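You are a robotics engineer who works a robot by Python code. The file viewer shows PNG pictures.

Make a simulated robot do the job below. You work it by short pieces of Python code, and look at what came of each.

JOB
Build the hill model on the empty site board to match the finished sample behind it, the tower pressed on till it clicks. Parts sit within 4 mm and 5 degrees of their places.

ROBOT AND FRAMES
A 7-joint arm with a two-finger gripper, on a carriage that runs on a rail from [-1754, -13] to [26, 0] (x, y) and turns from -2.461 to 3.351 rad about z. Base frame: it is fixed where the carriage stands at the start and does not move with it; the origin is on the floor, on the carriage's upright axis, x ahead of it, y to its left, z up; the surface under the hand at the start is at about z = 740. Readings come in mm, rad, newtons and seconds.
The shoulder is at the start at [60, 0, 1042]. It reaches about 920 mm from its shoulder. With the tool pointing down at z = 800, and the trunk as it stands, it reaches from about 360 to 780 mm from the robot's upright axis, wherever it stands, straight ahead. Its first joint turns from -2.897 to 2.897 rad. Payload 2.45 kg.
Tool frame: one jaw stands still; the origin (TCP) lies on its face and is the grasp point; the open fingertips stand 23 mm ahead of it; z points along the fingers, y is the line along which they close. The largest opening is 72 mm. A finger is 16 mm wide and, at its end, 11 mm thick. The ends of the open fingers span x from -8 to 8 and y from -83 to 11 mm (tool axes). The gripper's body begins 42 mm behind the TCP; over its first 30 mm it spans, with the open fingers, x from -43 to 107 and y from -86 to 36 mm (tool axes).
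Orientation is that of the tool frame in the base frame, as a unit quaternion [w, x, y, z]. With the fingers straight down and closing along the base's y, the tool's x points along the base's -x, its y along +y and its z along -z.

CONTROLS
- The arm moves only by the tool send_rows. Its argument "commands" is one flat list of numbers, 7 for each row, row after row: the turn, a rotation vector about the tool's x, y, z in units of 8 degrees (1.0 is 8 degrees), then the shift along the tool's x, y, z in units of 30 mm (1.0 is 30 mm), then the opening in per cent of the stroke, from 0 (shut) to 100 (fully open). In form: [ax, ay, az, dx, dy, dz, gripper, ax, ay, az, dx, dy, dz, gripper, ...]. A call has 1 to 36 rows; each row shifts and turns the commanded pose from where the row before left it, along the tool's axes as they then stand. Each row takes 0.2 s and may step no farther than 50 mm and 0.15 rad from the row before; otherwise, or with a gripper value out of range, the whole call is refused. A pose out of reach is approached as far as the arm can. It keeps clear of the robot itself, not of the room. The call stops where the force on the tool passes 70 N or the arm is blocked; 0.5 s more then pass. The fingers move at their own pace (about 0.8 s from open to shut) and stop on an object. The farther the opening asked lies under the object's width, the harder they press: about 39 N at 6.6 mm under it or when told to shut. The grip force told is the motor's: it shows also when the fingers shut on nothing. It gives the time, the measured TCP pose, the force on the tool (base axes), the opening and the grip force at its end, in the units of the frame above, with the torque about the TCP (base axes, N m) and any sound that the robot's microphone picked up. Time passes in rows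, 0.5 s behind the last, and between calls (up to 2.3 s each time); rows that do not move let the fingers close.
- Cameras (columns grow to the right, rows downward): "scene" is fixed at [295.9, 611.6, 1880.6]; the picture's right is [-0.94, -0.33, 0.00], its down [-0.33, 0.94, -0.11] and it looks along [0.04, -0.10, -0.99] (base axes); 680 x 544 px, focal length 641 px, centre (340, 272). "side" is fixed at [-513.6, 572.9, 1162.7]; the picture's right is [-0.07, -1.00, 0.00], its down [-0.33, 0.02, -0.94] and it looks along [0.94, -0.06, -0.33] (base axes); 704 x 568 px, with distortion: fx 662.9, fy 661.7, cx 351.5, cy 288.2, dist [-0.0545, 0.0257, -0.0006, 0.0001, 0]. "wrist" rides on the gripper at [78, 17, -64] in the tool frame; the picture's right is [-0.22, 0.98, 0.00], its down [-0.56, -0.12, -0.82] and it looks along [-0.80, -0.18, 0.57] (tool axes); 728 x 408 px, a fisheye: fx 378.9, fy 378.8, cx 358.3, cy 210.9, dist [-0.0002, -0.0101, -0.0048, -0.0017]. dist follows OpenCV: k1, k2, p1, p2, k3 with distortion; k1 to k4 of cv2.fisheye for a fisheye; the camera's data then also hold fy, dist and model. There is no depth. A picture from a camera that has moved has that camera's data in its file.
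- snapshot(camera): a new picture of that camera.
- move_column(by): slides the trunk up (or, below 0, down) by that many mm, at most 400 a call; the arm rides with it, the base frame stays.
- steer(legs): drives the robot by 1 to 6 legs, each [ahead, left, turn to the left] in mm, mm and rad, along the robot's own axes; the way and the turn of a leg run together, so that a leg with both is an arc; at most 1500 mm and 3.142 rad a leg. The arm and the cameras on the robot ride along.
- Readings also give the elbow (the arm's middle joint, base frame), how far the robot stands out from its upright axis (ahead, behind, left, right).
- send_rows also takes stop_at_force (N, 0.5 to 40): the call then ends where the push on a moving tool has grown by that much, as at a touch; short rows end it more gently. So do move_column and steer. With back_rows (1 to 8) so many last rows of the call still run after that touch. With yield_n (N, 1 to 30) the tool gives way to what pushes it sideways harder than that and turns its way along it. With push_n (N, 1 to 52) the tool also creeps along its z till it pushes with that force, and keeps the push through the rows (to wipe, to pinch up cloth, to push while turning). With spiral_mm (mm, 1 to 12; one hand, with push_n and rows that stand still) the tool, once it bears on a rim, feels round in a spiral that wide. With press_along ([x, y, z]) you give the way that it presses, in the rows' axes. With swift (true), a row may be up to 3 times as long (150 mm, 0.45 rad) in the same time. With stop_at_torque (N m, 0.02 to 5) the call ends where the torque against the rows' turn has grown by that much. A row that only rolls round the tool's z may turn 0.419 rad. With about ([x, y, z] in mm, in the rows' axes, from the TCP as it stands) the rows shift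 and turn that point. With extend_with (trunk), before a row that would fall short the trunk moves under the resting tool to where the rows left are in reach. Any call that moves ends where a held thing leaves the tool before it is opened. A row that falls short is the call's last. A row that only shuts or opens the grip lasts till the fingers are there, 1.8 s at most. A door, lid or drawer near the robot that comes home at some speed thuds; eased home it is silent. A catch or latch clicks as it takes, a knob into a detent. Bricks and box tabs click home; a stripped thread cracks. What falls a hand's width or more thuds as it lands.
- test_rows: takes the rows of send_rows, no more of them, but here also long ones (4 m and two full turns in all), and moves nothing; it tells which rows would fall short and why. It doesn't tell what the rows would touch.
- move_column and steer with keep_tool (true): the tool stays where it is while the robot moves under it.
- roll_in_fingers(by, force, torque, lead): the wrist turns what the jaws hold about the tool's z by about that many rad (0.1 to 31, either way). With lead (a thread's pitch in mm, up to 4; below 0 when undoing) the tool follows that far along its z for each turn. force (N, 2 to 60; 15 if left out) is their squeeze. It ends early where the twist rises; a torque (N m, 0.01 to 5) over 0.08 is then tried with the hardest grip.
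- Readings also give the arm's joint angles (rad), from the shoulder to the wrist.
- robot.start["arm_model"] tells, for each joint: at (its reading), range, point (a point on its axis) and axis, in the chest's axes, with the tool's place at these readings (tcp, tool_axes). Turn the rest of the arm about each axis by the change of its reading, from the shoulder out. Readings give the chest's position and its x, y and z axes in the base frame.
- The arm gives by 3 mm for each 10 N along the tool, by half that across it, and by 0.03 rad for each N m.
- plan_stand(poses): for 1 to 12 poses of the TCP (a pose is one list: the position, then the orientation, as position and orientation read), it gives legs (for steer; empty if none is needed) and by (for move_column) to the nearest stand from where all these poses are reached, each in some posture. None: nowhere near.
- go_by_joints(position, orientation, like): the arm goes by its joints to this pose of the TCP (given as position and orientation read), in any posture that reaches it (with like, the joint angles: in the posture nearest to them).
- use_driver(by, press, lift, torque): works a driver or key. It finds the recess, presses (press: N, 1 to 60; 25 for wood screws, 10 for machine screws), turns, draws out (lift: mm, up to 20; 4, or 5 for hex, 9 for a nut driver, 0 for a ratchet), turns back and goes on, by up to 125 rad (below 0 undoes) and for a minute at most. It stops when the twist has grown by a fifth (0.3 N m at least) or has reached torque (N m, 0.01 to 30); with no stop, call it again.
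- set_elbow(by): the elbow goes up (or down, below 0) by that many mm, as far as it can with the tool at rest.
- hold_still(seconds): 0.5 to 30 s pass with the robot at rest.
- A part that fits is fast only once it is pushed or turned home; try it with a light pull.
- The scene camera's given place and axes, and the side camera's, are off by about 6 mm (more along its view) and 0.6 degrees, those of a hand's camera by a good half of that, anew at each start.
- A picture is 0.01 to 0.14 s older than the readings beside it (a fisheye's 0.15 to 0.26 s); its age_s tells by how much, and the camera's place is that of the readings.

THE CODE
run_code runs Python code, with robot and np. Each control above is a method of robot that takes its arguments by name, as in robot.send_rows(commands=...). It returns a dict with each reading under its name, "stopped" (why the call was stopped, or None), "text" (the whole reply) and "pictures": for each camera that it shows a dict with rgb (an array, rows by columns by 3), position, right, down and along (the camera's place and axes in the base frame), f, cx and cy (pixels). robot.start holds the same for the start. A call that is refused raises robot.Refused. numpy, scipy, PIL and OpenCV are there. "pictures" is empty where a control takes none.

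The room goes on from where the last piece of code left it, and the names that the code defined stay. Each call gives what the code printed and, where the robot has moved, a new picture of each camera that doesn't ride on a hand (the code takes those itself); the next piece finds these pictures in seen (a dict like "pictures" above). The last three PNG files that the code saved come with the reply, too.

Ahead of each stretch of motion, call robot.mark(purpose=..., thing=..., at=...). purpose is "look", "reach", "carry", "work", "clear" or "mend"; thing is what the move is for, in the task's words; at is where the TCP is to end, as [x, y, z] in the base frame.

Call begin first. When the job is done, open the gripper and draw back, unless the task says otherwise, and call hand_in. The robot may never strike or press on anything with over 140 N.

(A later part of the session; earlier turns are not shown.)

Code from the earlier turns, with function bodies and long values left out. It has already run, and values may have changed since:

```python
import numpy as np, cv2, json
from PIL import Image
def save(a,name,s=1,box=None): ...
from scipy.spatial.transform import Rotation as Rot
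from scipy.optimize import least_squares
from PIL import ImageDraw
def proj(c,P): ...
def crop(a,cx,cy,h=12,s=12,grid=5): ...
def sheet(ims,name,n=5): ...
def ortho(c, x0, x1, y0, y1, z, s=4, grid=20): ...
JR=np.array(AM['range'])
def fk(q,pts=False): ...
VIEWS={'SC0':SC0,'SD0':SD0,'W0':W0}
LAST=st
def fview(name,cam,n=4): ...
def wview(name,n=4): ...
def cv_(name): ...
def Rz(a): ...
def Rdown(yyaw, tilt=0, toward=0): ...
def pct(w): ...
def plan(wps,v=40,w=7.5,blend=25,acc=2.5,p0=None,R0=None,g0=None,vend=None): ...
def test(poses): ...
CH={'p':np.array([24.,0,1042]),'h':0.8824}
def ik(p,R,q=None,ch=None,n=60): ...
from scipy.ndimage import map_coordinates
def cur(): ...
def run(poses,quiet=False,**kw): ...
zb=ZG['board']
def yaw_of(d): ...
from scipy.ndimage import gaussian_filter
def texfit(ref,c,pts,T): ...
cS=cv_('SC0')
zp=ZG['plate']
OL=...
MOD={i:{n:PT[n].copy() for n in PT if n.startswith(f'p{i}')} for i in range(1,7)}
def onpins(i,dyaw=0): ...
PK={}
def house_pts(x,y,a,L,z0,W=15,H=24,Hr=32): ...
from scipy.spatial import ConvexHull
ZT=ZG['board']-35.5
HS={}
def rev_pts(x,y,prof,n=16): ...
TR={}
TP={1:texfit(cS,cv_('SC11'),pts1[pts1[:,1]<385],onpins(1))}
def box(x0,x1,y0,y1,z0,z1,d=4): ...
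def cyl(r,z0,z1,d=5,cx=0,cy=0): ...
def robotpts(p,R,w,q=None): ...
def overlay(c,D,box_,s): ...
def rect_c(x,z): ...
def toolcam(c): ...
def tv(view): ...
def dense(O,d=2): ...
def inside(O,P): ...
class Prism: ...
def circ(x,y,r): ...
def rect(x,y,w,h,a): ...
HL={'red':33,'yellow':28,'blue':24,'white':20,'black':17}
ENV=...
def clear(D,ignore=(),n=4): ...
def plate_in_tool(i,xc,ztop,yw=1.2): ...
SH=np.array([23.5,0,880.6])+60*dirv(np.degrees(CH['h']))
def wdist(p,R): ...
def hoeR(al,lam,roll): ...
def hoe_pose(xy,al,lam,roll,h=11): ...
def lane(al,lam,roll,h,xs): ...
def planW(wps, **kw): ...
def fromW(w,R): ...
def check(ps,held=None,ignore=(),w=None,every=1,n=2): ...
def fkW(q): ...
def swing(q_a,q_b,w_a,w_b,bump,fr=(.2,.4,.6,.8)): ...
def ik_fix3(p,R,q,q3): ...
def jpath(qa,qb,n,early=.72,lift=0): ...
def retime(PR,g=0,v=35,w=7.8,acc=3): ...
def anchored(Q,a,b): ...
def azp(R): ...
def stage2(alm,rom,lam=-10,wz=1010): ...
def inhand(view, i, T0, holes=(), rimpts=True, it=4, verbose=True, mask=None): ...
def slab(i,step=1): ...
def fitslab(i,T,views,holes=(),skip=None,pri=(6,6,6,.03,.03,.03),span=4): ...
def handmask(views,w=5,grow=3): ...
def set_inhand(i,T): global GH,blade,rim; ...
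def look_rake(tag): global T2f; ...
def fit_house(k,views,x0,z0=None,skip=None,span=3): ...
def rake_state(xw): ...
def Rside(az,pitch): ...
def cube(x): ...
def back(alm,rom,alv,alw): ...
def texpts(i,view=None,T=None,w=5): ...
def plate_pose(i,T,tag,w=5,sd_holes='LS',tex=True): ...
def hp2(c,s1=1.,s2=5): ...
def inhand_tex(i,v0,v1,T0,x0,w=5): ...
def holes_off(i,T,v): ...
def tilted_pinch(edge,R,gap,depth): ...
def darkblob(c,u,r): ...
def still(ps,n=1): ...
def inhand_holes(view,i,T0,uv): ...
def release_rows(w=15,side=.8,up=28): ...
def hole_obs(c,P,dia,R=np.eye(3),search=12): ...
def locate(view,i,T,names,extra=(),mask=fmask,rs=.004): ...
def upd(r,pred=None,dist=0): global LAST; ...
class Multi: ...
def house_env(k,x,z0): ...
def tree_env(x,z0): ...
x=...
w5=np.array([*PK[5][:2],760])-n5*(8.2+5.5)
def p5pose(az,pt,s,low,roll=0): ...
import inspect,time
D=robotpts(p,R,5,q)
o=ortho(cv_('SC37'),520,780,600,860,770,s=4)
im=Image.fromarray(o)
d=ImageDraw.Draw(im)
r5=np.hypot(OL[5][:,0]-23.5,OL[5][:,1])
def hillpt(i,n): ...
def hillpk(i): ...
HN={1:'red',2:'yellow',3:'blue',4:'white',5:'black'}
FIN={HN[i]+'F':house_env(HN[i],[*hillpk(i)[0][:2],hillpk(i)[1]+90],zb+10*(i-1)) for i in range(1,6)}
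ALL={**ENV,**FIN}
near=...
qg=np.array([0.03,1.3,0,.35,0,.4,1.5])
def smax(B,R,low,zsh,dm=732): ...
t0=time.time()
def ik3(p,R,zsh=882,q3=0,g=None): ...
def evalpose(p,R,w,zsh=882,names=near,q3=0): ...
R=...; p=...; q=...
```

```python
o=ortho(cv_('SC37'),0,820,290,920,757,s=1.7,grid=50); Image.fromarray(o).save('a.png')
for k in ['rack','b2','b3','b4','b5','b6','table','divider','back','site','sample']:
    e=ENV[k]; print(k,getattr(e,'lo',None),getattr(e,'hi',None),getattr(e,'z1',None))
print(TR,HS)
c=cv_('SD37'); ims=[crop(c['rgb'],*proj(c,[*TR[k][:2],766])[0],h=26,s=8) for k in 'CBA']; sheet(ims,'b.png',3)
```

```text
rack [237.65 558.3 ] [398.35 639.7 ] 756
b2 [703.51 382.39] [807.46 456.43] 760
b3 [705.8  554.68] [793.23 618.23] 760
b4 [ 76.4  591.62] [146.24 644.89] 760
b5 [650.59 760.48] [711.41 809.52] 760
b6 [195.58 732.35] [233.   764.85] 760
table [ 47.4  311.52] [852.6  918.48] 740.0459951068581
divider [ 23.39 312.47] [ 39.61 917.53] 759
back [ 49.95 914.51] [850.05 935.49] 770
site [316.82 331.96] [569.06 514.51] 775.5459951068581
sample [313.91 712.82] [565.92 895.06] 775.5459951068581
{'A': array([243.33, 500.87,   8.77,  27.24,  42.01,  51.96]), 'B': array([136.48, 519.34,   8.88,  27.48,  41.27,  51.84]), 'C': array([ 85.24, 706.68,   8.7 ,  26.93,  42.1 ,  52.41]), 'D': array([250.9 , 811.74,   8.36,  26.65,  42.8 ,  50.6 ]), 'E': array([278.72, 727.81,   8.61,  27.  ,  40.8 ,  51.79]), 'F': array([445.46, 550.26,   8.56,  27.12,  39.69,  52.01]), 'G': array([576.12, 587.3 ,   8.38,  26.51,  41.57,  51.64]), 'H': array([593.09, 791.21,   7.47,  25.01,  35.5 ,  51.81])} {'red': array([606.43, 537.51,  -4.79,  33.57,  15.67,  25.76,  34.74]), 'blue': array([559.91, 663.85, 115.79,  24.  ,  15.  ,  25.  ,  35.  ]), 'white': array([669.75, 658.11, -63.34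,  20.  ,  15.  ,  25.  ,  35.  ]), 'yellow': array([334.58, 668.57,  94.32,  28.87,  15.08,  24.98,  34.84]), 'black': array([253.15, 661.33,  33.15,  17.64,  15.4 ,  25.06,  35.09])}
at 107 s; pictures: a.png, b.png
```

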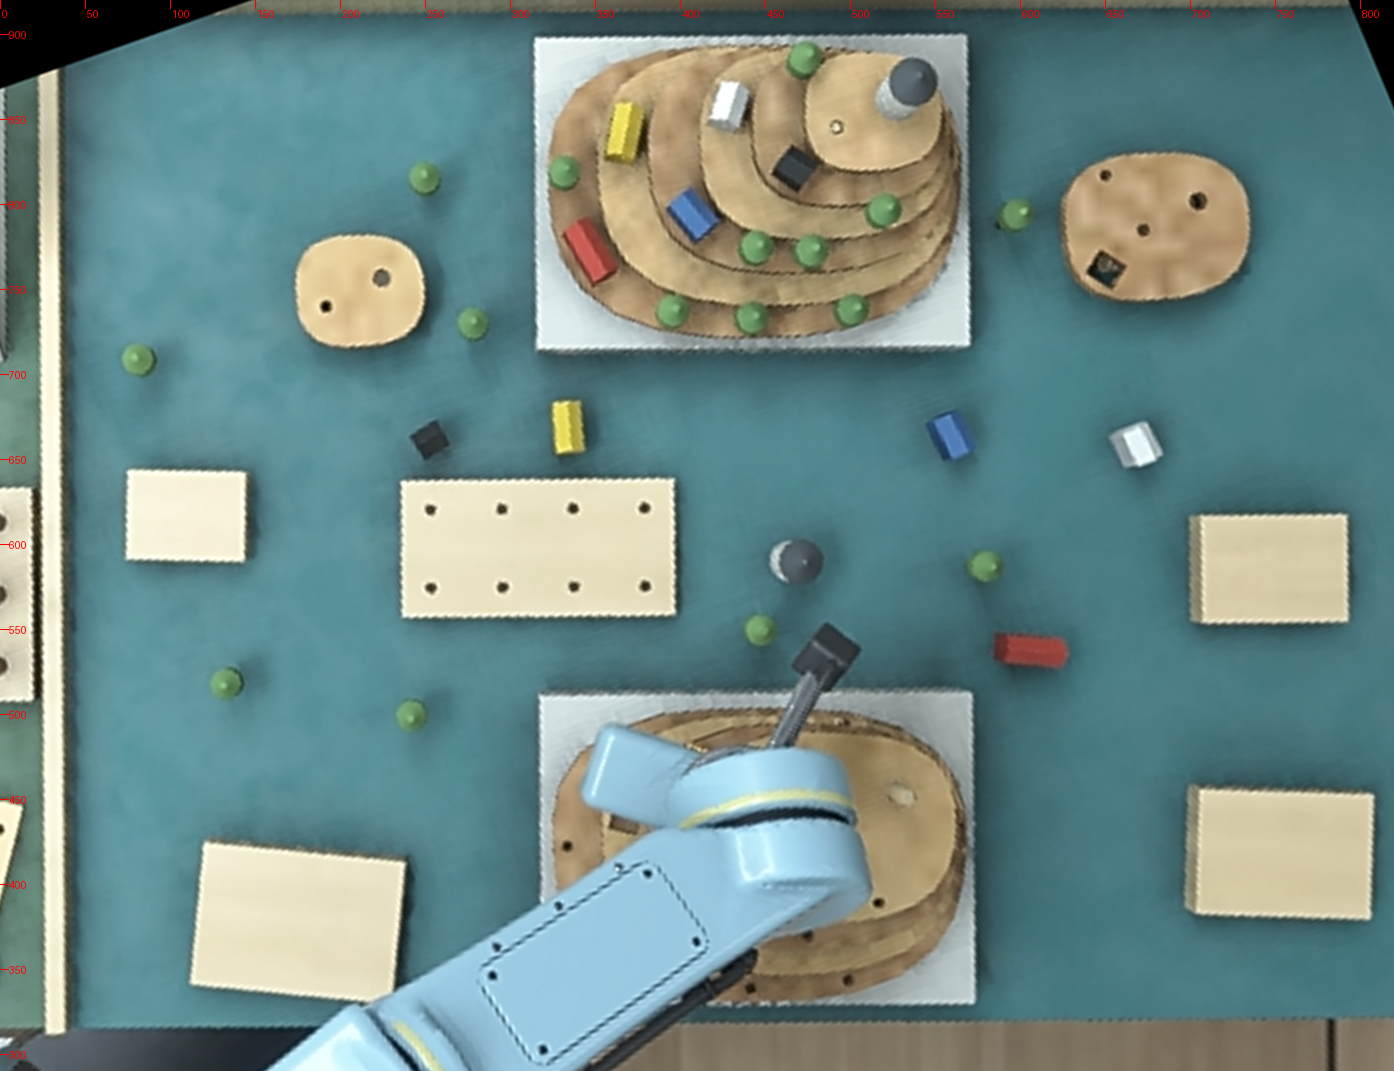

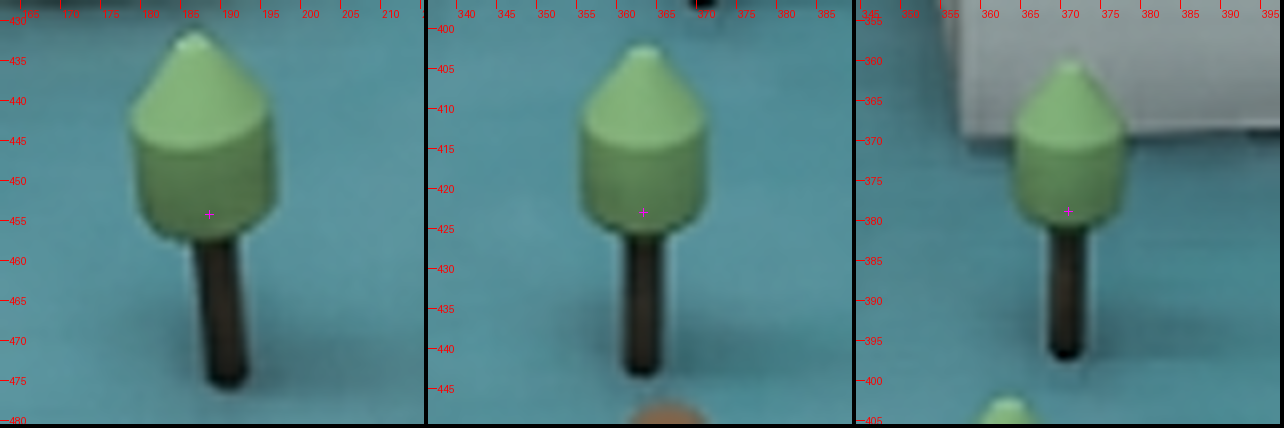

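```python
ENV['b1']=Prism(np.array([[113,342],[231,331],[239,414],[120,425]]),ZT,760); ALL={**ENV,**FIN}
names=[k for k in ALL if k not in('p5','tG','blue','whiteF','blackF','p5t','p4t','p3t1','p3t2','p1t2','p1t3','p1t4','redF','yellowF')]
T5=onpins(5); az=58.5; B=np.array([641,746.1,760]); Rf=Rside(az,0); pf=B+Rf[:,2]*(9-23)-Rf[:,1]*1.1
for dz in (40,14):
    p=T5[0]@pf+T5[1]+[0,0,dz]; R=T5[0]@Rf
    q,e=ik3(p,R,882,0,g=[.25,.3,0,2.3,-.3,-1.2,-1.5]); D=robotpts(p,R,10,q)
    print(p,q.round(2),e,wdist(p,R),sorted((round(ALL[n].dist(P),1),k,n) for n in names for k,P in D.items())[:7])
# tree G
def tree_grip(xy,z0,yy,tilt,gap=2,h=34.5,dz=14.5):
    R=Rdown(yy,abs(tilt),yy-90*np.sign(tilt or 1)); return np.array([xy[0],xy[1],z0+h])-R[:,2]*dz+R[:,1]*(8.6+gap-1.1),R
def rank(p,R,w,q,ign=(),n=3,env=None):
    env=env or ENV; D=robotpts(p,R,w,q); return sorted((round(env[e].dist(P),1),k,e) for e in env if e not in ign for k,P in D.items())[:n]
for yy in (60,80,100,120,137,160,180):
    for tilt in (8,12):
        p,R=tree_grip(TR['G'],ZT,yy,tilt); q,e=ik3(p,R,g=[0,1,0,.8,0,1.3,np.radians(100-yy)]); print('G',yy,tilt,'d %.0f'%wdist(p,R),q.round(2)[3:],rank(p,R,26,q,('tG',)))
for yy in (0,45,90,135,180):
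    p,R=tree_grip(hillpt(1,'t1'),zb,yy,10,0); q,e=ik3(p,R,g=[0,1,0,1.3,0,1.3,np.radians(100-yy)]); print('t1',yy,q.round(2)[3:],rank(p,R,24,q,('tG',)))
def house_grip(x,L,z0,yy,tilt,gap=2,h=22,dz=15,off=0):
    R=Rdown(yy,abs(tilt),yy-90*np.sign(tilt or 1)); return np.array([x[0],x[1],z0+h])-R[:,2]*dz+R[:,1]*(L/2+gap-1.1)+R[:,0]*off,R
for yy,sg in ((115.8,1),(-64.2,-1)):
  for tilt in (19,22,25):
    p,R=house_grip(HS['blue'],24,ZT,yy,tilt*sg,h=25); q,e=ik3(p,R,g=[0,1,0,.8,0,1.3,np.radians(100-yy)]); print('blue',yy,tilt,'d %.0f'%wdist(p,R),q.round(2)[3:],rank(p,R,33,q,('tG','blue')))
```

```text
[443.95 400.54 856.8 ] [ 0.25  0.67  0.    2.39  0.22 -1.8  -0.98] 0.010000576630387 347.53385772330734 [(13.0, 'body', 'blueF'), (16.0, 'fix', 'blueF'), (21.6, 'dark', 'blueF'), (26.3, 'fix', 'h4'), (27.2, 'body', 'h3'), (33.1, 'fix', 'pinS'), (35.2, 'flange', 'h1')]
[443.95 400.54 830.8 ] [ 0.25  0.75  0.    2.38  0.26 -1.89 -0.96] 0.010017728941986942 350.2762911895951 [(0.3, 'fix', 'h4'), (7.0, 'body', 'h3'), (9.8, 'flange', 'h1'), (9.9, 'body', 'blueF'), (10.3, 'body', 'h2'), (10.3, 'fix', 'h3'), (10.4, 'fix', 'blueF')]
G 60 8 d 755 [ 0.34 -0.65  1.75  0.86] [(18.6, 'mov', 'red'), (25.0, 'fix', 'table'), (25.0, 'mov', 'table')]
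G 60 12 d 752 [ 0.41 -0.69  1.68  0.93] [(18.2, 'mov', 'red'), (24.5, 'fix', 'table'), (24.5, 'mov', 'table')]
G 80 8 d 745 [ 0.38 -0.61  1.67  0.55] [(11.4, 'mov', 'red'), (25.0, 'fix', 'table'), (25.0, 'mov', 'table')]
G 80 12 d 738 [ 0.03 -0.79  1.91  0.42] [(11.5, 'mov', 'red'), (24.5, 'fix', 'table'), (24.5, 'mov', 'table')]
G 100 8 d 736 [ 0.16 -0.65  1.8   0.11] [(12.8, 'mov', 'red'), (25.0, 'fix', 'table'), (25.0, 'mov', 'table')]
G 100 12 d 725 [ 0.53 -0.56  1.46  0.3 ] [(12.9, 'mov', 'red'), (24.5, 'fix', 'table'), (24.5, 'mov', 'table')]
G 120 8 d 729 [ 0.47 -0.5   1.54 -0.13] [(13.0, 'mov', 'red'), (25.0, 'fix', 'table'), (25.0, 'mov', 'table')]
G 120 12 d 716 [ 0.67 -0.44  1.32 -0.03] [(13.3, 'mov', 'red'), (24.5, 'fix', 'table'), (24.5, 'mov', 'table')]
G 137 8 d 725 [ 0.54 -0.43  1.48 -0.43] [(17.1, 'mov', 'red'), (25.0, 'fix', 'table'), (25.0, 'mov', 'table')]
G 137 12 d 711 [ 0.72 -0.35  1.27 -0.35] [(17.3, 'mov', 'red'), (24.5, 'fix', 'table'), (24.5, 'mov', 'table')]
G 160 8 d 723 [ 0.57 -0.37  1.48 -0.86] [(16.9, 'cam', 'pinL'), (22.3, 'cam', 'h4'), (25.0, 'fix', 'table')]
G 160 12 d 711 [ 0.73 -0.26  1.29 -0.82] [(12.4, 'cam', 'pinL'), (14.1, 'cam', 'h4'), (22.1, 'cam', 'h3')]
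G 180 8 d 726 [ 0.53 -0.35  1.55 -1.25] [(17.2, 'cam', 'pinL'), (22.4, 'cam', 'h4'), (25.0, 'fix', 'table')]
G 180 12 d 716 [ 0.67 -0.23  1.39 -1.24] [(14.8, 'cam', 'h4'), (15.3, 'cam', 'pinL'), (22.8, 'cam', 'h3')]
t1 0 [ 1.6  -0.48  1.17  2.  ] [(4.7, 'mov', 'h2'), (5.6, 'fix', 'h2'), (14.3, 'mov', 'h3')]
t1 45 [ 1.69 -0.49  0.97  1.37] [(4.7, 'fix', 'h2'), (7.0, 'fix', 'h3'), (14.0, 'mov', 'h2')]
t1 90 [ 1.79 -0.37  0.76  0.6 ] [(4.3, 'fix', 'h3'), (4.7, 'fix', 'h2'), (14.7, 'fix', 'h1')]
t1 135 [ 1.84 -0.12  0.69 -0.39] [(3.2, 'fix', 'h3'), (4.7, 'fix', 'h2'), (14.7, 'fix', 'h1')]
t1 180 [ 1.8   0.02  0.81 -1.39] [(6.8, 'fix', 'h2'), (8.0, 'mov', 'h2'), (12.9, 'fix', 'h3')]
blue 115.8 19 d 745 [ 0.34 -0.55  1.39  0.14] [(14.8, 'fix', 'table'), (14.8, 'mov', 'table'), (25.0, 'fix', 'sample')]
blue 115.8 22 d 737 [ 0.07 -0.63  1.52  0.08] [(14.6, 'fix', 'table'), (14.6, 'mov', 'table'), (24.9, 'fix', 'sample')]
blue 115.8 25 d 728 [ 0.48 -0.57  1.19  0.27] [(14.4, 'fix', 'table'), (14.4, 'mov', 'table'), (24.8, 'fix', 'sample')]
blue -64.2 19 d 734 [ 0.3  -0.56  1.43  3.  ] [(11.9, 'body', 'sp1t1'), (14.8, 'fix', 'table'), (14.8, 'mov', 'table')]
blue -64.2 22 d 725 [ 0.54 -0.53  1.2   3.  ] [(11.9, 'body', 'sp1t1'), (14.6, 'fix', 'table'), (14.6, 'mov', 'table')]
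blue -64.2 25 d 716 [ 0.66 -0.53  1.06  3.  ] [(12.0, 'body', 'sp1t1'), (14.4, 'fix', 'table'), (14.4, 'mov', 'table')]
at 107 s; pictures: none, as the robot has not moved
```

```python
pg,Rg=tree_grip(TR['G'],ZT,120,12); ph=pg+[0,0,22]
p,R=cur(); ya=R[:,1]*[1,1,0]
rel=release_rows()[:3]; p1=rel[-1][0]
ps=rel+plan([(p1+[0,0,34],R,pct(15),16),(p1+[18,22,58],Rz(12)@R,pct(18)),(ph+[-12,-10,55],Rz(-12)@Rg,pct(27)),(ph,Rg,pct(27),18)],p0=p1,R0=R,g0=pct(15),v=40,blend=[14,25,25])
ps=still(ps); print(len(ps)); check(ps,every=2,ignore=('h4','h3','h2')); print(test(ps))
```

```text
28
0 [414. 466. 830.] d 563 [-0.41  0.73 -0.67  1.62  0.21  1.15  2.03  0.  ] [(21.1, 'mov', 'h1'), (21.2, 'fix', 'h1')]
2 [415. 466. 834.] d 564 [-0.41  0.72 -0.67  1.61  0.2   1.16  2.03  0.  ] [(25.1, 'mov', 'h1'), (25.2, 'fix', 'h1')]
4 [415. 466. 861.] d 572 [-0.42  0.69 -0.68  1.58  0.15  1.23  2.02  0.  ] []
6 [428. 481. 885.] d 598 [-0.37  0.7  -0.64  1.46  0.07  1.33  1.9   0.  ] []
8 [445. 497. 889.] d 621 [-0.31  0.73 -0.57  1.35 -0.01  1.38  1.69  0.  ] []
10 [461. 510. 886.] d 637 [-0.26  0.77 -0.51  1.26 -0.08  1.39  1.48  0.  ] []
12 [477. 522. 882.] d 652 [-0.22  0.81 -0.44  1.18 -0.14  1.4   1.26  0.  ] []
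14 [493. 535. 879.] d 666 [-0.17  0.84 -0.38  1.09 -0.2   1.4   1.04  0.  ] []
16 [509. 547. 876.] d 679 [-0.13  0.89 -0.32  1.   -0.25  1.41  0.82  0.  ] []
18 [525. 559. 872.] d 692 [-0.09  0.93 -0.26  0.91 -0.3   1.42  0.58  0.  ] []
20 [541. 572. 869.] d 704 [-0.05  0.99 -0.21  0.79 -0.35  1.44  0.34  0.  ] []
22 [555. 583. 863.] d 715 [-0.02  1.05 -0.16  0.68 -0.39  1.47  0.11  0.  ] []
24 [563. 589. 837.] d 717 [ 0.    1.1  -0.12  0.65 -0.38  1.42 -0.    0.  ] [(23.8, 'fix', 'tG'), (29.2, 'mov', 'tG')]
26 [569. 594. 811.] d 719 [ 0.02  1.14 -0.09  0.63 -0.37  1.38 -0.08  0.  ] [(4.3, 'fix', 'tG'), (9.7, 'mov', 'tG')]
27 [569. 594. 811.] d 719 [ 0.02  1.14 -0.09  0.63 -0.37  1.38 -0.08  0.  ] [(4.3, 'fix', 'tG'), (9.7, 'mov', 'tG')]
every row is in reach
at 107 s; pictures: scene, side
```

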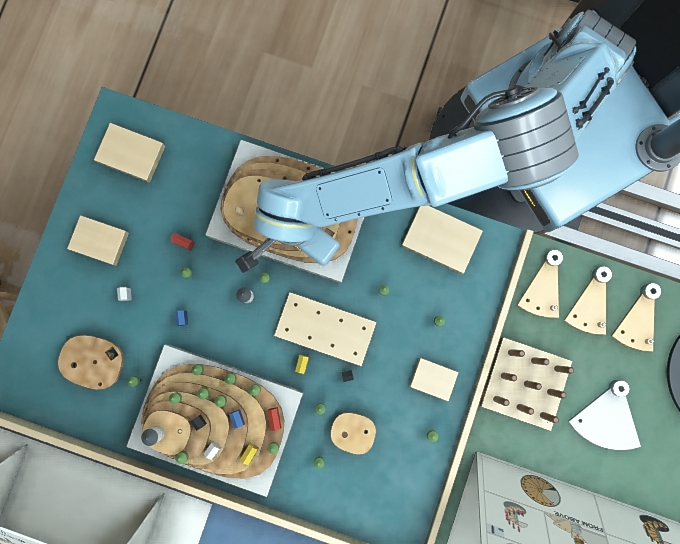

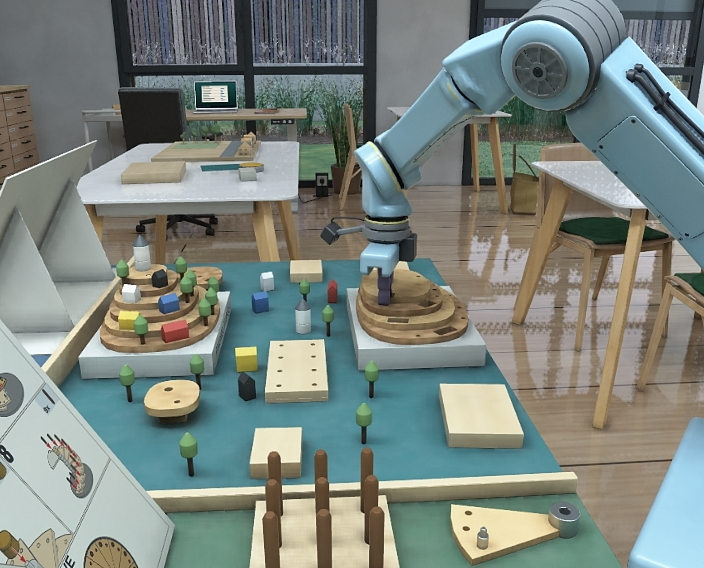

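```python
ph=pg+[0,0,25]
robot.mark(purpose='clear',thing='plate 4',at=(p1+[0,0,30]).tolist())
ps=rel+plan([(p1+[0,0,34],R,pct(15),16),(p1+[18,22,58],Rz(12)@R,pct(18)),(ph+[-12,-10,52],Rz(-12)@Rg,pct(27)),(ph,Rg,pct(27),18)],p0=p1,R0=R,g0=pct(15),v=40,blend=[14,25,25])
r=run(ps[:3])
assert r['width']>12 and not r['stopped']
robot.mark(purpose='reach',thing='tree',at=ph.tolist())
r=run(still(ps[3:]))
w=wview('W38'); fview('SC38','scene'); fview('SD38','side')
c=cv_('W38'); Image.fromarray(overlay(c,{'t':rev_pts(*TR['G'][:2],[(2.75,ZT),(2.75,ZT+27)]),'c':rev_pts(*TR['G'][:2],[(8.6,ZT+27),(8.6,ZT+41),(1,ZT+52)])},np.array([260,0,460,160]),6)).save('a.png'); save(w['rgb'],'b.png',1.5)
```

```text
t 108.9 p [415.6 465.7 832.6] z_ax [0.002, 0.001, -1.0] y_yaw -17.82 F [-0.4, -0.8, -0.8] T [-0.02, -0.01, -0.02] w 14.7 g 0.0 stop None
   q [-0.408, 0.73, -0.667, 1.613, 0.206, 1.15, 2.023] chest z 882.8 {}
   rows 3 err [ 0.57  0.07 -1.13] [ 0.03 -0.01  0.07]
t 114.1 p [569.2 592.3 813.6] z_ax [0.177, 0.101, -0.979] y_yaw 120.30 F [0.3, 0.5, -0.1] T [0.03, -0.01, -0.05] w 27.3 g 0.0 stop None
   q [0.019, 1.143, -0.101, 0.625, -0.367, 1.396, -0.099] chest z 882.8 {}
   rows 25 err [ 0.44 -1.72 -0.13] [-0.2   0.17  0.3 ]
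at 114 s; pictures: scene, side, a.png, b.png
```

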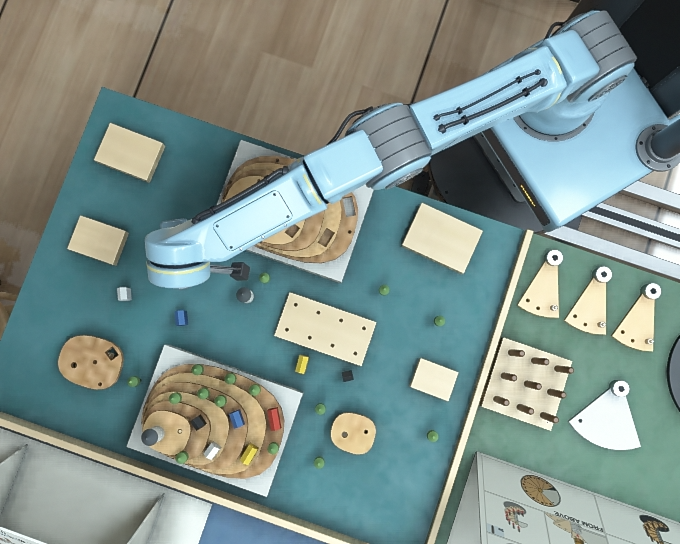

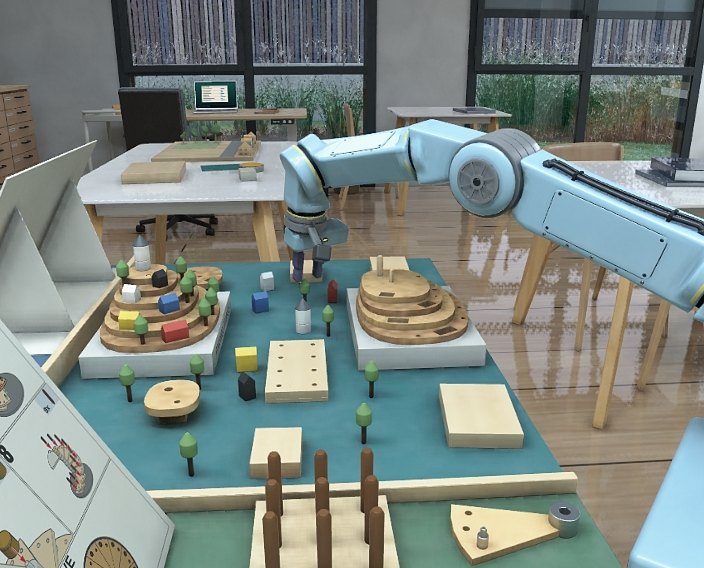

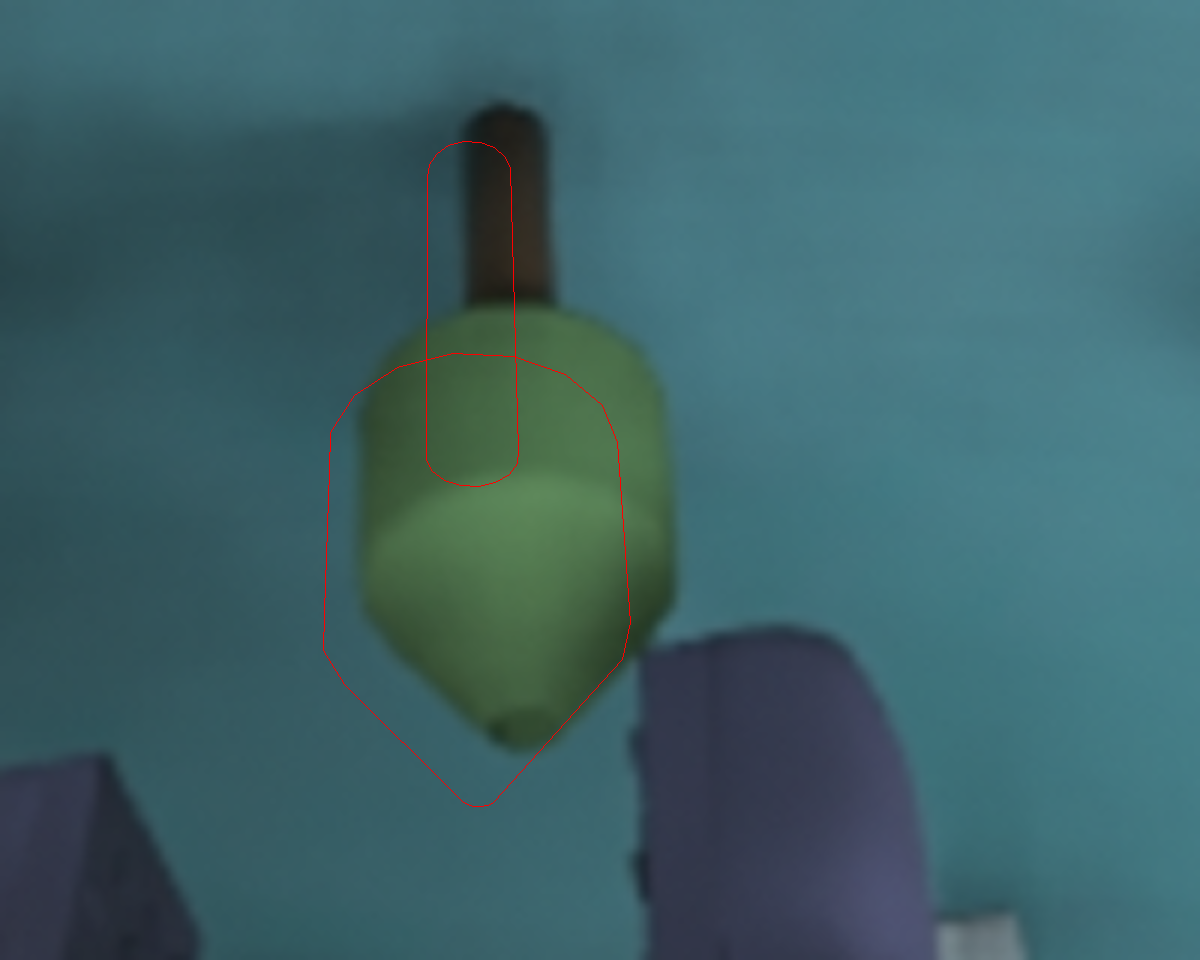

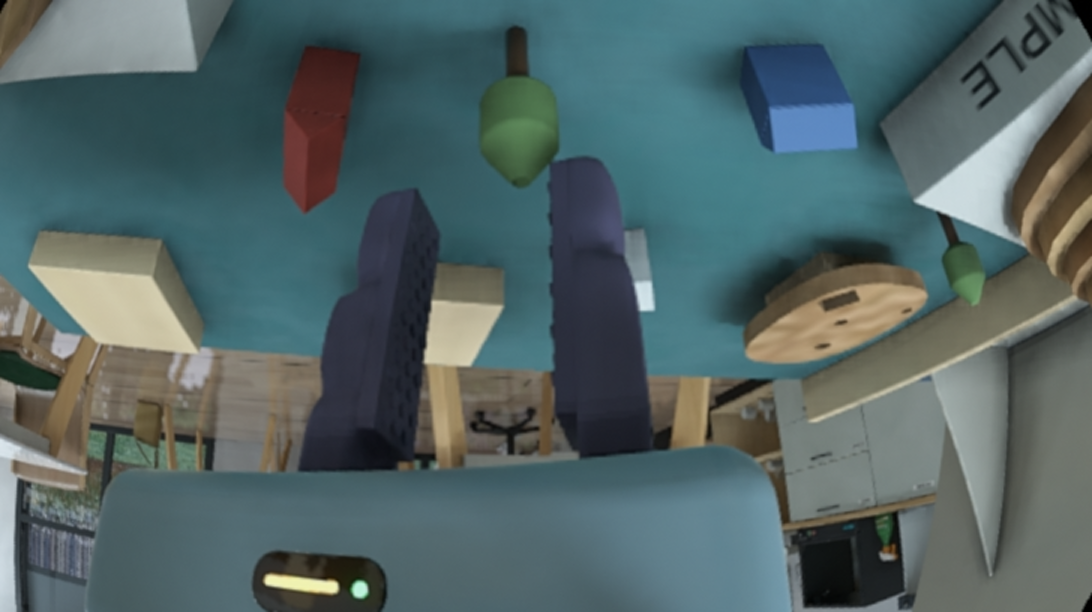

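```python
def polymask(c,parts,grow=2):
    m=np.zeros(c['rgb'].shape[:2],np.uint8)
    for P in parts: uv=proj(c,P); cv2.fillConvexPoly(m,np.round(uv[ConvexHull(uv).vertices]).astype(np.int32),1)
    return cv2.dilate(m,np.ones((2*grow+1,)*2,np.uint8)) if grow else m
def fingermask(view,w,grow=3):
    f=box(-8,8,0,13,-42,23,8); return polymask(tv(view),[f+[0,.5,0],f*[1,-1,1]-[0,w-1,0]],grow)
def mfit(c,fn,x0,pri,mask=None,spans=(10,6,4,2.5,2,2),step=3,show_=None,ok=None):
    # fits the outline of a union of convex parts to the colour edges in one picture
    x=np.array(x0,float); im=gaussian_filter(c['rgb'].astype(float),(.6,.6,0)); H,W=im.shape[:2]
    for sp_ in spans:
        parts=fn(x); ms=[polymask(c,[P],2) for P in parts]; Mz=[]
        for k,P in enumerate(parts):
            uv=proj(c,P); hv=ConvexHull(uv).vertices
            for a,b in zip(hv,np.roll(hv,-1)):
                d=uv[b]-uv[a]; l=np.linalg.norm(d); n=np.array([d[1],-d[0]])/l; m=max(1,int(l/step))
                for f in (np.arange(m)+.5)/m:
                    X=P[a]+f*(P[b]-P[a]); u=proj(c,X)[0]; iu,iv=int(round(u[0])),int(round(u[1]))
                    if not(1<iu<W-2 and 1<iv<H-2) or (mask is not None and mask[iv,iu]) or any(ms[j][iv,iu] for j in range(len(parts)) if j!=k) or (ok and not ok(k,X,u)): continue
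                    s=np.arange(-sp_,sp_+.01,.2); U=u+s[:,None]*n
                    pr=np.stack([gaussian_filter(map_coordinates(im[...,j],[U[:,1],U[:,0]],order=1,mode='nearest'),2) for j in range(3)],1); g=np.linalg.norm(np.gradient(pr,axis=0),axis=1); j=g.argmax()
                    w=np.clip(g-.6*g.max(),0,None)*(np.abs(s-s[j])<2)
                    if w.sum()>0: Mz.append((k,a,b,f,n,u+n*(w*s).sum()/w.sum(),min(1,g.max()/1.)*np.sqrt(l/m/step)))
        K=np.array([m[0] for m in Mz]); A_=np.array([m[1] for m in Mz]); B_=np.array([m[2] for m in Mz]); F=np.array([m[3] for m in Mz])[:,None]; N=np.array([m[4] for m in Mz]); U=np.array([m[5] for m in Mz]); Wt=np.array([m[6] for m in Mz])
        def res(x):
            ps_=fn(x); off=np.cumsum([0]+[len(P) for P in ps_])[K]; P=np.vstack(ps_); return ((proj(c,P[A_+off]*(1-F)+P[B_+off]*F)-U)*N).sum(1)
        x=least_squares(lambda x:np.append(res(x)*Wt/.5,(x-x0)/pri),x,loss='soft_l1').x
    print('  fit',x.round(2),'n',len(Mz),'med res %.2f px'%np.median(np.abs(res(x))))
    if show_:
        uv=proj(c,np.vstack(fn(x))); b=np.array([*np.maximum(uv.min(0)-25,0),*np.minimum(uv.max(0)+25,[W,H])]).astype(int); Image.fromarray(overlay(c,dict(enumerate(fn(x))),b,5)).save(show_)
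    return x
def tree_parts(d): rt,rc,h0,h1,h2,r2=d; return [rev_pts(0,0,[(rt,0),(rt,h0)],24),rev_pts(0,0,[(rc,h0),(rc,h1),(r2,h2)],32)]
c=cv_('W38'); fm=fingermask('W38',27)
x=mfit(c,lambda x:[P+[x[0],x[1],ZT] for P in tree_parts(x[2:])],np.array([571,588,2.75,8.8,26,40,52,2]),np.array([8,8,.5,1,2,2,2,1]),fm,show_='a.png')
TD=x[2:].copy(); print('in tool',(np.array([*x[:2],ZT+34])-cur()[0])@cur()[1])
for k in ('blue','red'): xh=mfit(c,lambda x:[house_pts(*x,HL[k],ZT,15.3,25.3,35)],np.array(HS[k][:3])+[-4,1,0],np.array([8,8,8]),fm)
TP[4]=texfit(cS,cv_('SC38'),texpts(4)[(lambda P:P[:,0]<440)(texpts(4)@onpins(4)[0].T+onpins(4)[1])],onpins(4)) if 0 else TP[4]
save(VIEWS['SD38']['rgb'],'b.png',5,(330,230,500,380))
```

```text
Traceback (most recent call last):
  File "code90", line 33, in <module>
    x=mfit(c,lambda x:[P+[x[0],x[1],ZT] for P in tree_parts(x[2:])],np.array([571,588,2.75,8.8,26,40,52,2]),np.array([8,8,.5,1,2,2,2,1]),fm,show_='a.png')
  File "code90", line 26, in mfit
    x=least_squares(lambda x:np.append(res(x)*Wt/.5,(x-x0)/pri),x,loss='soft_l1').x
      ~~~~~~~~~~~~~^^^^^^^^^^^^^^^^^^^^^^^^^^^^^^^^^^^^^^^^^^^^^^^^^^^^^^^^^^^^^^
  File "code90", line 26, in <lambda>
    x=least_squares(lambda x:np.append(res(x)*Wt/.5,(x-x0)/pri),x,loss='soft_l1').x
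                                       ~~~^^^
  File "code90", line 25, in res
    ps_=fn(x); off=np.cumsum([0]+[len(P) for P in ps_])[K]; P=np.vstack(ps_); return ((proj(c,P[A_+off]*(1-F)+P[B_+off]*F)-U)*N).sum(1)
                                                                                              ~^^^^^^^^
IndexError: index 119 is out of bounds for axis 0 with size 113
at 114 s; pictures: none, as the robot has not moved
```

```python
def tree_parts(d): rt,rc,h0,h1,h2,r2=d; return [rev_pts(0,0,[(rt,0),(rt,h0)],24),rev_pts(0,0,[(rc,h0),(rc,h1),(abs(r2)+.01,h2)],32)]
x=mfit(c,lambda x:[P+[x[0],x[1],ZT] for P in tree_parts(x[2:])],np.array([571,588,2.75,8.8,26,40,52,2]),np.array([8,8,.5,1,2,2,1,.3]),fm,show_='a.png')
TD=x[2:].copy(); xG=x[:2].copy(); print('in tool',(np.array([*x[:2],ZT+34])-cur()[0])@cur()[1])
for k in ('blue','red'): xh=mfit(c,lambda x:[house_pts(*x,HL[k],ZT,15.3,25.3,35)],np.array(HS[k][:3])+[-4,1,0],np.array([8,8,8]),fm)
save(VIEWS['SD38']['rgb'],'b.png',5,(330,230,500,380))
```

```text
fit [572.41 588.73   2.73   8.85  26.59  40.07  49.98   2.08] n 88 med res 0.11 px
in tool [ 7.6  -5.99 38.92]
  fit [555.41 663.36 115.94] n 85 med res 0.30 px
  fit [603.35 540.22  -3.48] n 91 med res 0.16 px
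at 114 s; pictures: a.png, b.png
```

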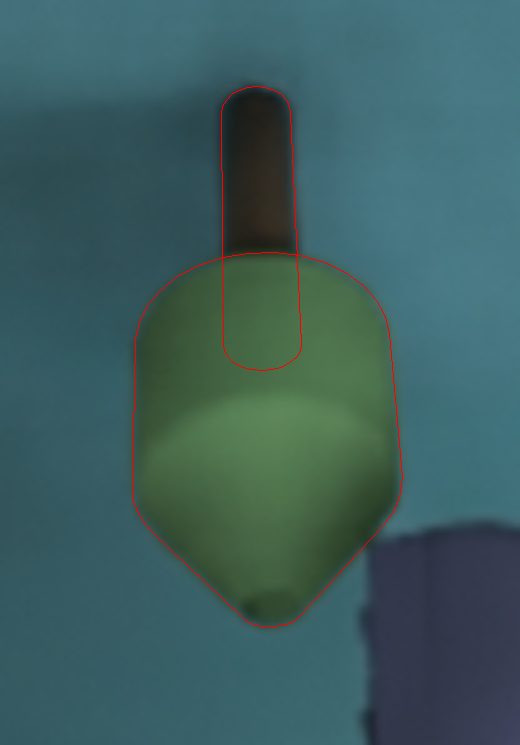

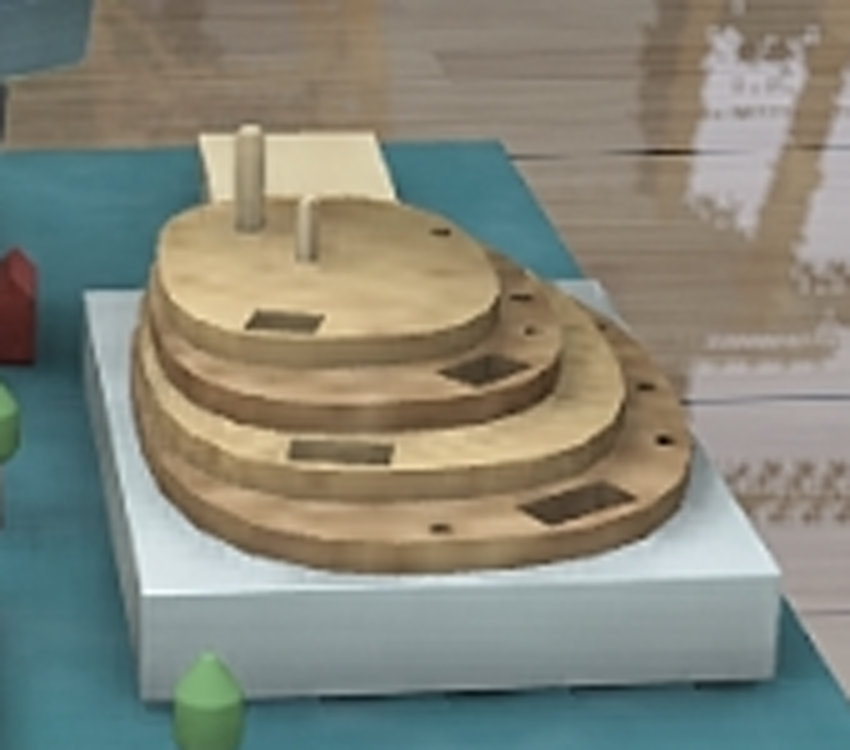

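```python
def tree_grip(xy,z0,yy,tilt,gap=1.5,h=33.3,dz=17):
    R=Rdown(yy,abs(tilt),yy-90*np.sign(tilt or 1)); return np.array([xy[0],xy[1],z0+h])-R[:,2]*dz+R[:,1]*(8.85+gap-1.1),R
def grab(pg,Rg,w0,w1,wc,gap,lift=14,mid=12):
    # down from the hover, the fixed pad meets the thing as the fingers shut
    ya=Rg[:,1]; ps=plan([(pg+[0,0,mid],Rg,pct(w0),12),(pg,Rg,pct(w1),8)],blend=5)
    pc=pg-ya*(gap-.3); return ps+[(pg-ya*gap*.5,Rg,pct(w1-3.2)),(pc,Rg,pct(wc)),(pc,Rg,pct(wc))],pc
pg,Rg=tree_grip(xG,ZT,120,12)
ps,pc=grab(pg,Rg,27,23.5,10.5,1.5,mid=16)
robot.mark(purpose='reach',thing='tree',at=pc.tolist())
r=run(ps); wview('W39')
pt,Rt=tree_grip(hillpt(1,'t1'),zb+16,120,12,0)
heldT=(np.vstack([cyl(2.75,0,27,2),cyl(8.85,27,40,3)])+[*xG,ZT]-pc)@Rg
ps=still(plan([(pc+[0,0,40],Rg,pct(10.5),22),([560,520,895],Rg,pct(10.5)),([535,400,895],Rg,pct(10.5)),(pt+[3,-2,30],Rt,pct(10.5),25),(pt,Rt,pct(10.5),12)],blend=[20,40,30,12]))
check(ps,heldT,('tG',),w=17.7,every=2); save(VIEWS['W39']['rgb'],'a.png',4,(250,0,470,200))
```

```text
t 116.7 p [566.4 592.4 788.6] z_ax [0.186, 0.104, -0.977] y_yaw 120.06 F [0.4, -0.2, -0.2] T [0.03, 0.01, 0.0] w 16.5 g 38.5 stop None
   q [0.012, 1.141, -0.094, 0.705, -0.34, 1.288, -0.049] chest z 882.7 {}
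   rows 8 err [ 1.08 -1.54 -1.37] [-0.03 -0.37  0.06]
0 [565. 594. 802.] d 715 [ 0.01  1.13 -0.1   0.68 -0.35  1.34 -0.07  0.  ] [(12.5, 'held', 'table'), (23.3, 'mov', 'red')]
2 [564. 578. 844.] d 710 [ 0.02  1.05 -0.1   0.74 -0.36  1.37 -0.1   0.  ] [(33.9, 'held', 'red')]
4 [558. 517. 889.] d 674 [ 0.07  0.84 -0.09  1.04 -0.33  1.25 -0.12  0.  ] []
6 [543. 441. 895.] d 616 [ 0.14  0.65 -0.07  1.37 -0.27  1.06 -0.13  0.  ] [(28.7, 'fix', 'pinL'), (29.5, 'held', 'h4')]
8 [522. 387. 888.] d 566 [ 0.19  0.54 -0.07  1.61 -0.23  0.92 -0.14  0.  ] [(26.9, 'held', 'h4'), (32.6, 'held', 'h3')]
10 [493. 356. 871.] d 521 [ 0.2   0.47 -0.07  1.79 -0.19  0.78 -0.11  0.  ] [(26.3, 'held', 'h2'), (26.3, 'held', 'h3')]
12 [488. 355. 850.] d 510 [ 0.2   0.49 -0.06  1.83 -0.17  0.71 -0.09  0.  ] [(7.7, 'held', 'h2'), (14.4, 'held', 'h1')]
14 [487. 355. 841.] d 507 [ 0.2   0.5  -0.06  1.84 -0.16  0.68 -0.08  0.  ] [(5.6, 'held', 'h2'), (6.0, 'held', 'h1')]
at 117 s; pictures: scene, side, a.png
```

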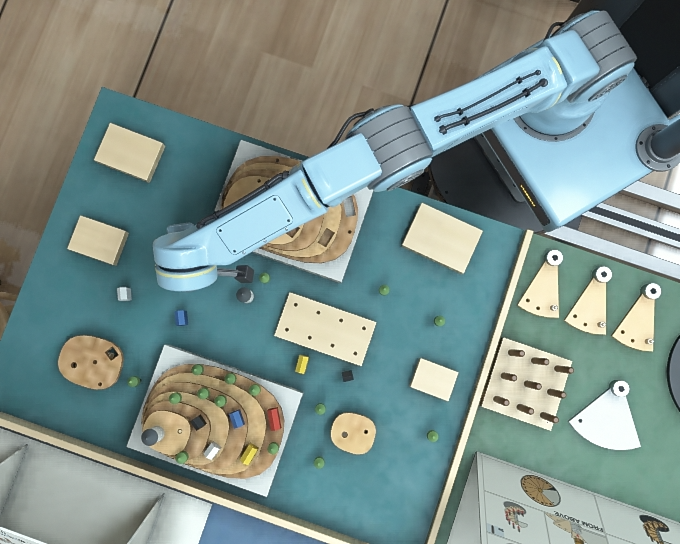

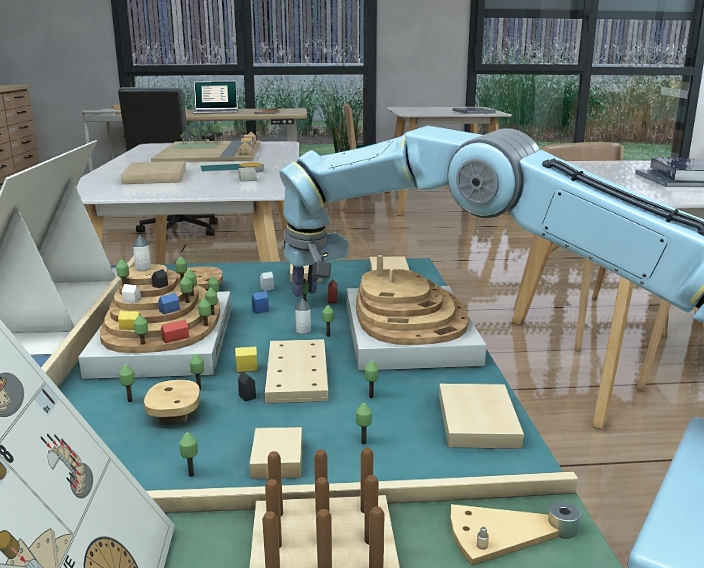

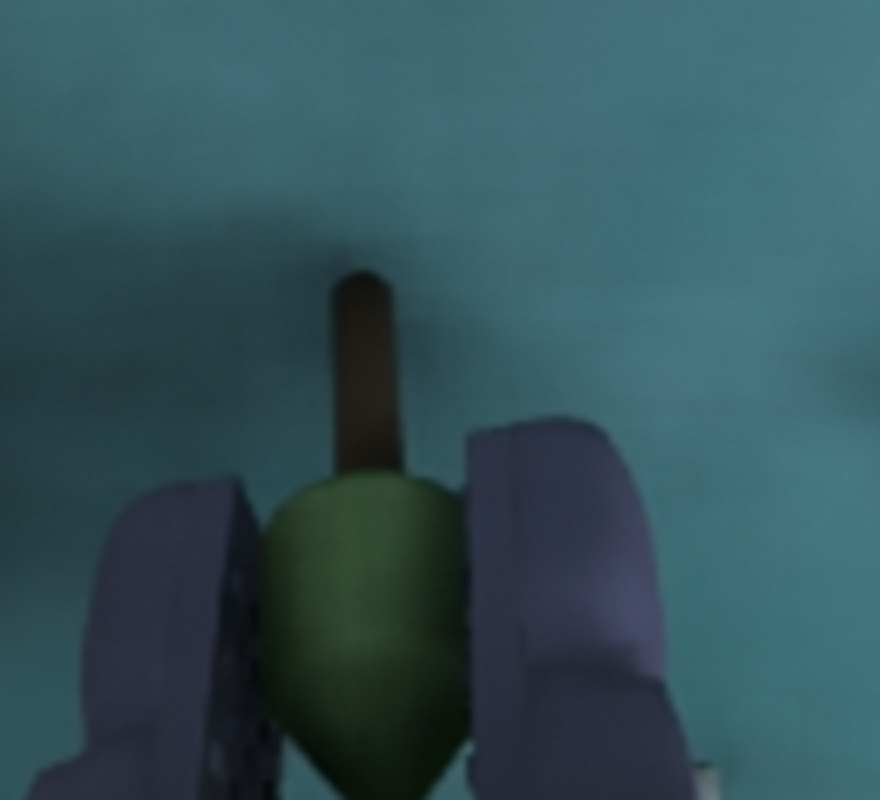

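```python
robot.mark(purpose='carry',thing='tree',at=pt.tolist())
r=run(ps); wview('W40'); fview('SC40','scene'); fview('SD40','side')
TG0=(Rg.T,(np.array([*xG,ZT])-pc)@Rg)
def tree_inhand(view,T0,w=16.5,show_=None):
    c=tv(view); TP_=tree_parts(TD)
    def TT(x): Q=Rot.from_rotvec([x[3],x[4],0]).as_matrix(); m=T0[0]@[0,0,33]+T0[1]; return Q@T0[0],Q@(T0[1]-m)+m+x[:3]
    fm=polymask(c,[box(-8,8,1,14,-42,23,8),box(-8,8,-w-13,-w,-42,23,8)],3)
    x=mfit(c,lambda x:[P@TT(x)[0].T+TT(x)[1] for P in TP_],np.zeros(5),np.array([1.5,.4,1.5,.01,.02]),fm,spans=(5,3,2,2),show_=show_); T=TT(x); print('  foot in tool',T[1],'was',T0[1]); return T
T39=tree_inhand('W39',TG0); T40=tree_inhand('W40',TG0,show_='a.png'); save(VIEWS['W40']['rgb'],'b.png',2)
```

```text
t 119.9 p [488.  356.4 841.5] z_ax [0.179, 0.101, -0.979] y_yaw 119.94 F [0.8, -0.2, -0.3] T [-0.02, 0.02, -0.03] w 16.5 g 38.8 stop None
   q [0.194, 0.51, -0.072, 1.836, -0.155, 0.684, -0.087] chest z 882.8 {}
   rows 15 err [1.17 1.28 0.03] [-0.14  0.08 -0.06]
  fit [ 0.49  0.49 -4.07  0.01  0.01] n 70 med res 0.11 px
  foot in tool [ 7.7  -7.98 45.44] was [ 6.92 -8.05 49.57]
  fit [-0.06  0.28 -3.43  0.01  0.01] n 70 med res 0.22 px
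  foot in tool [ 7.21 -8.1  46.07] was [ 6.92 -8.05 49.57]
at 120 s; pictures: scene, side, a.png, b.png
```

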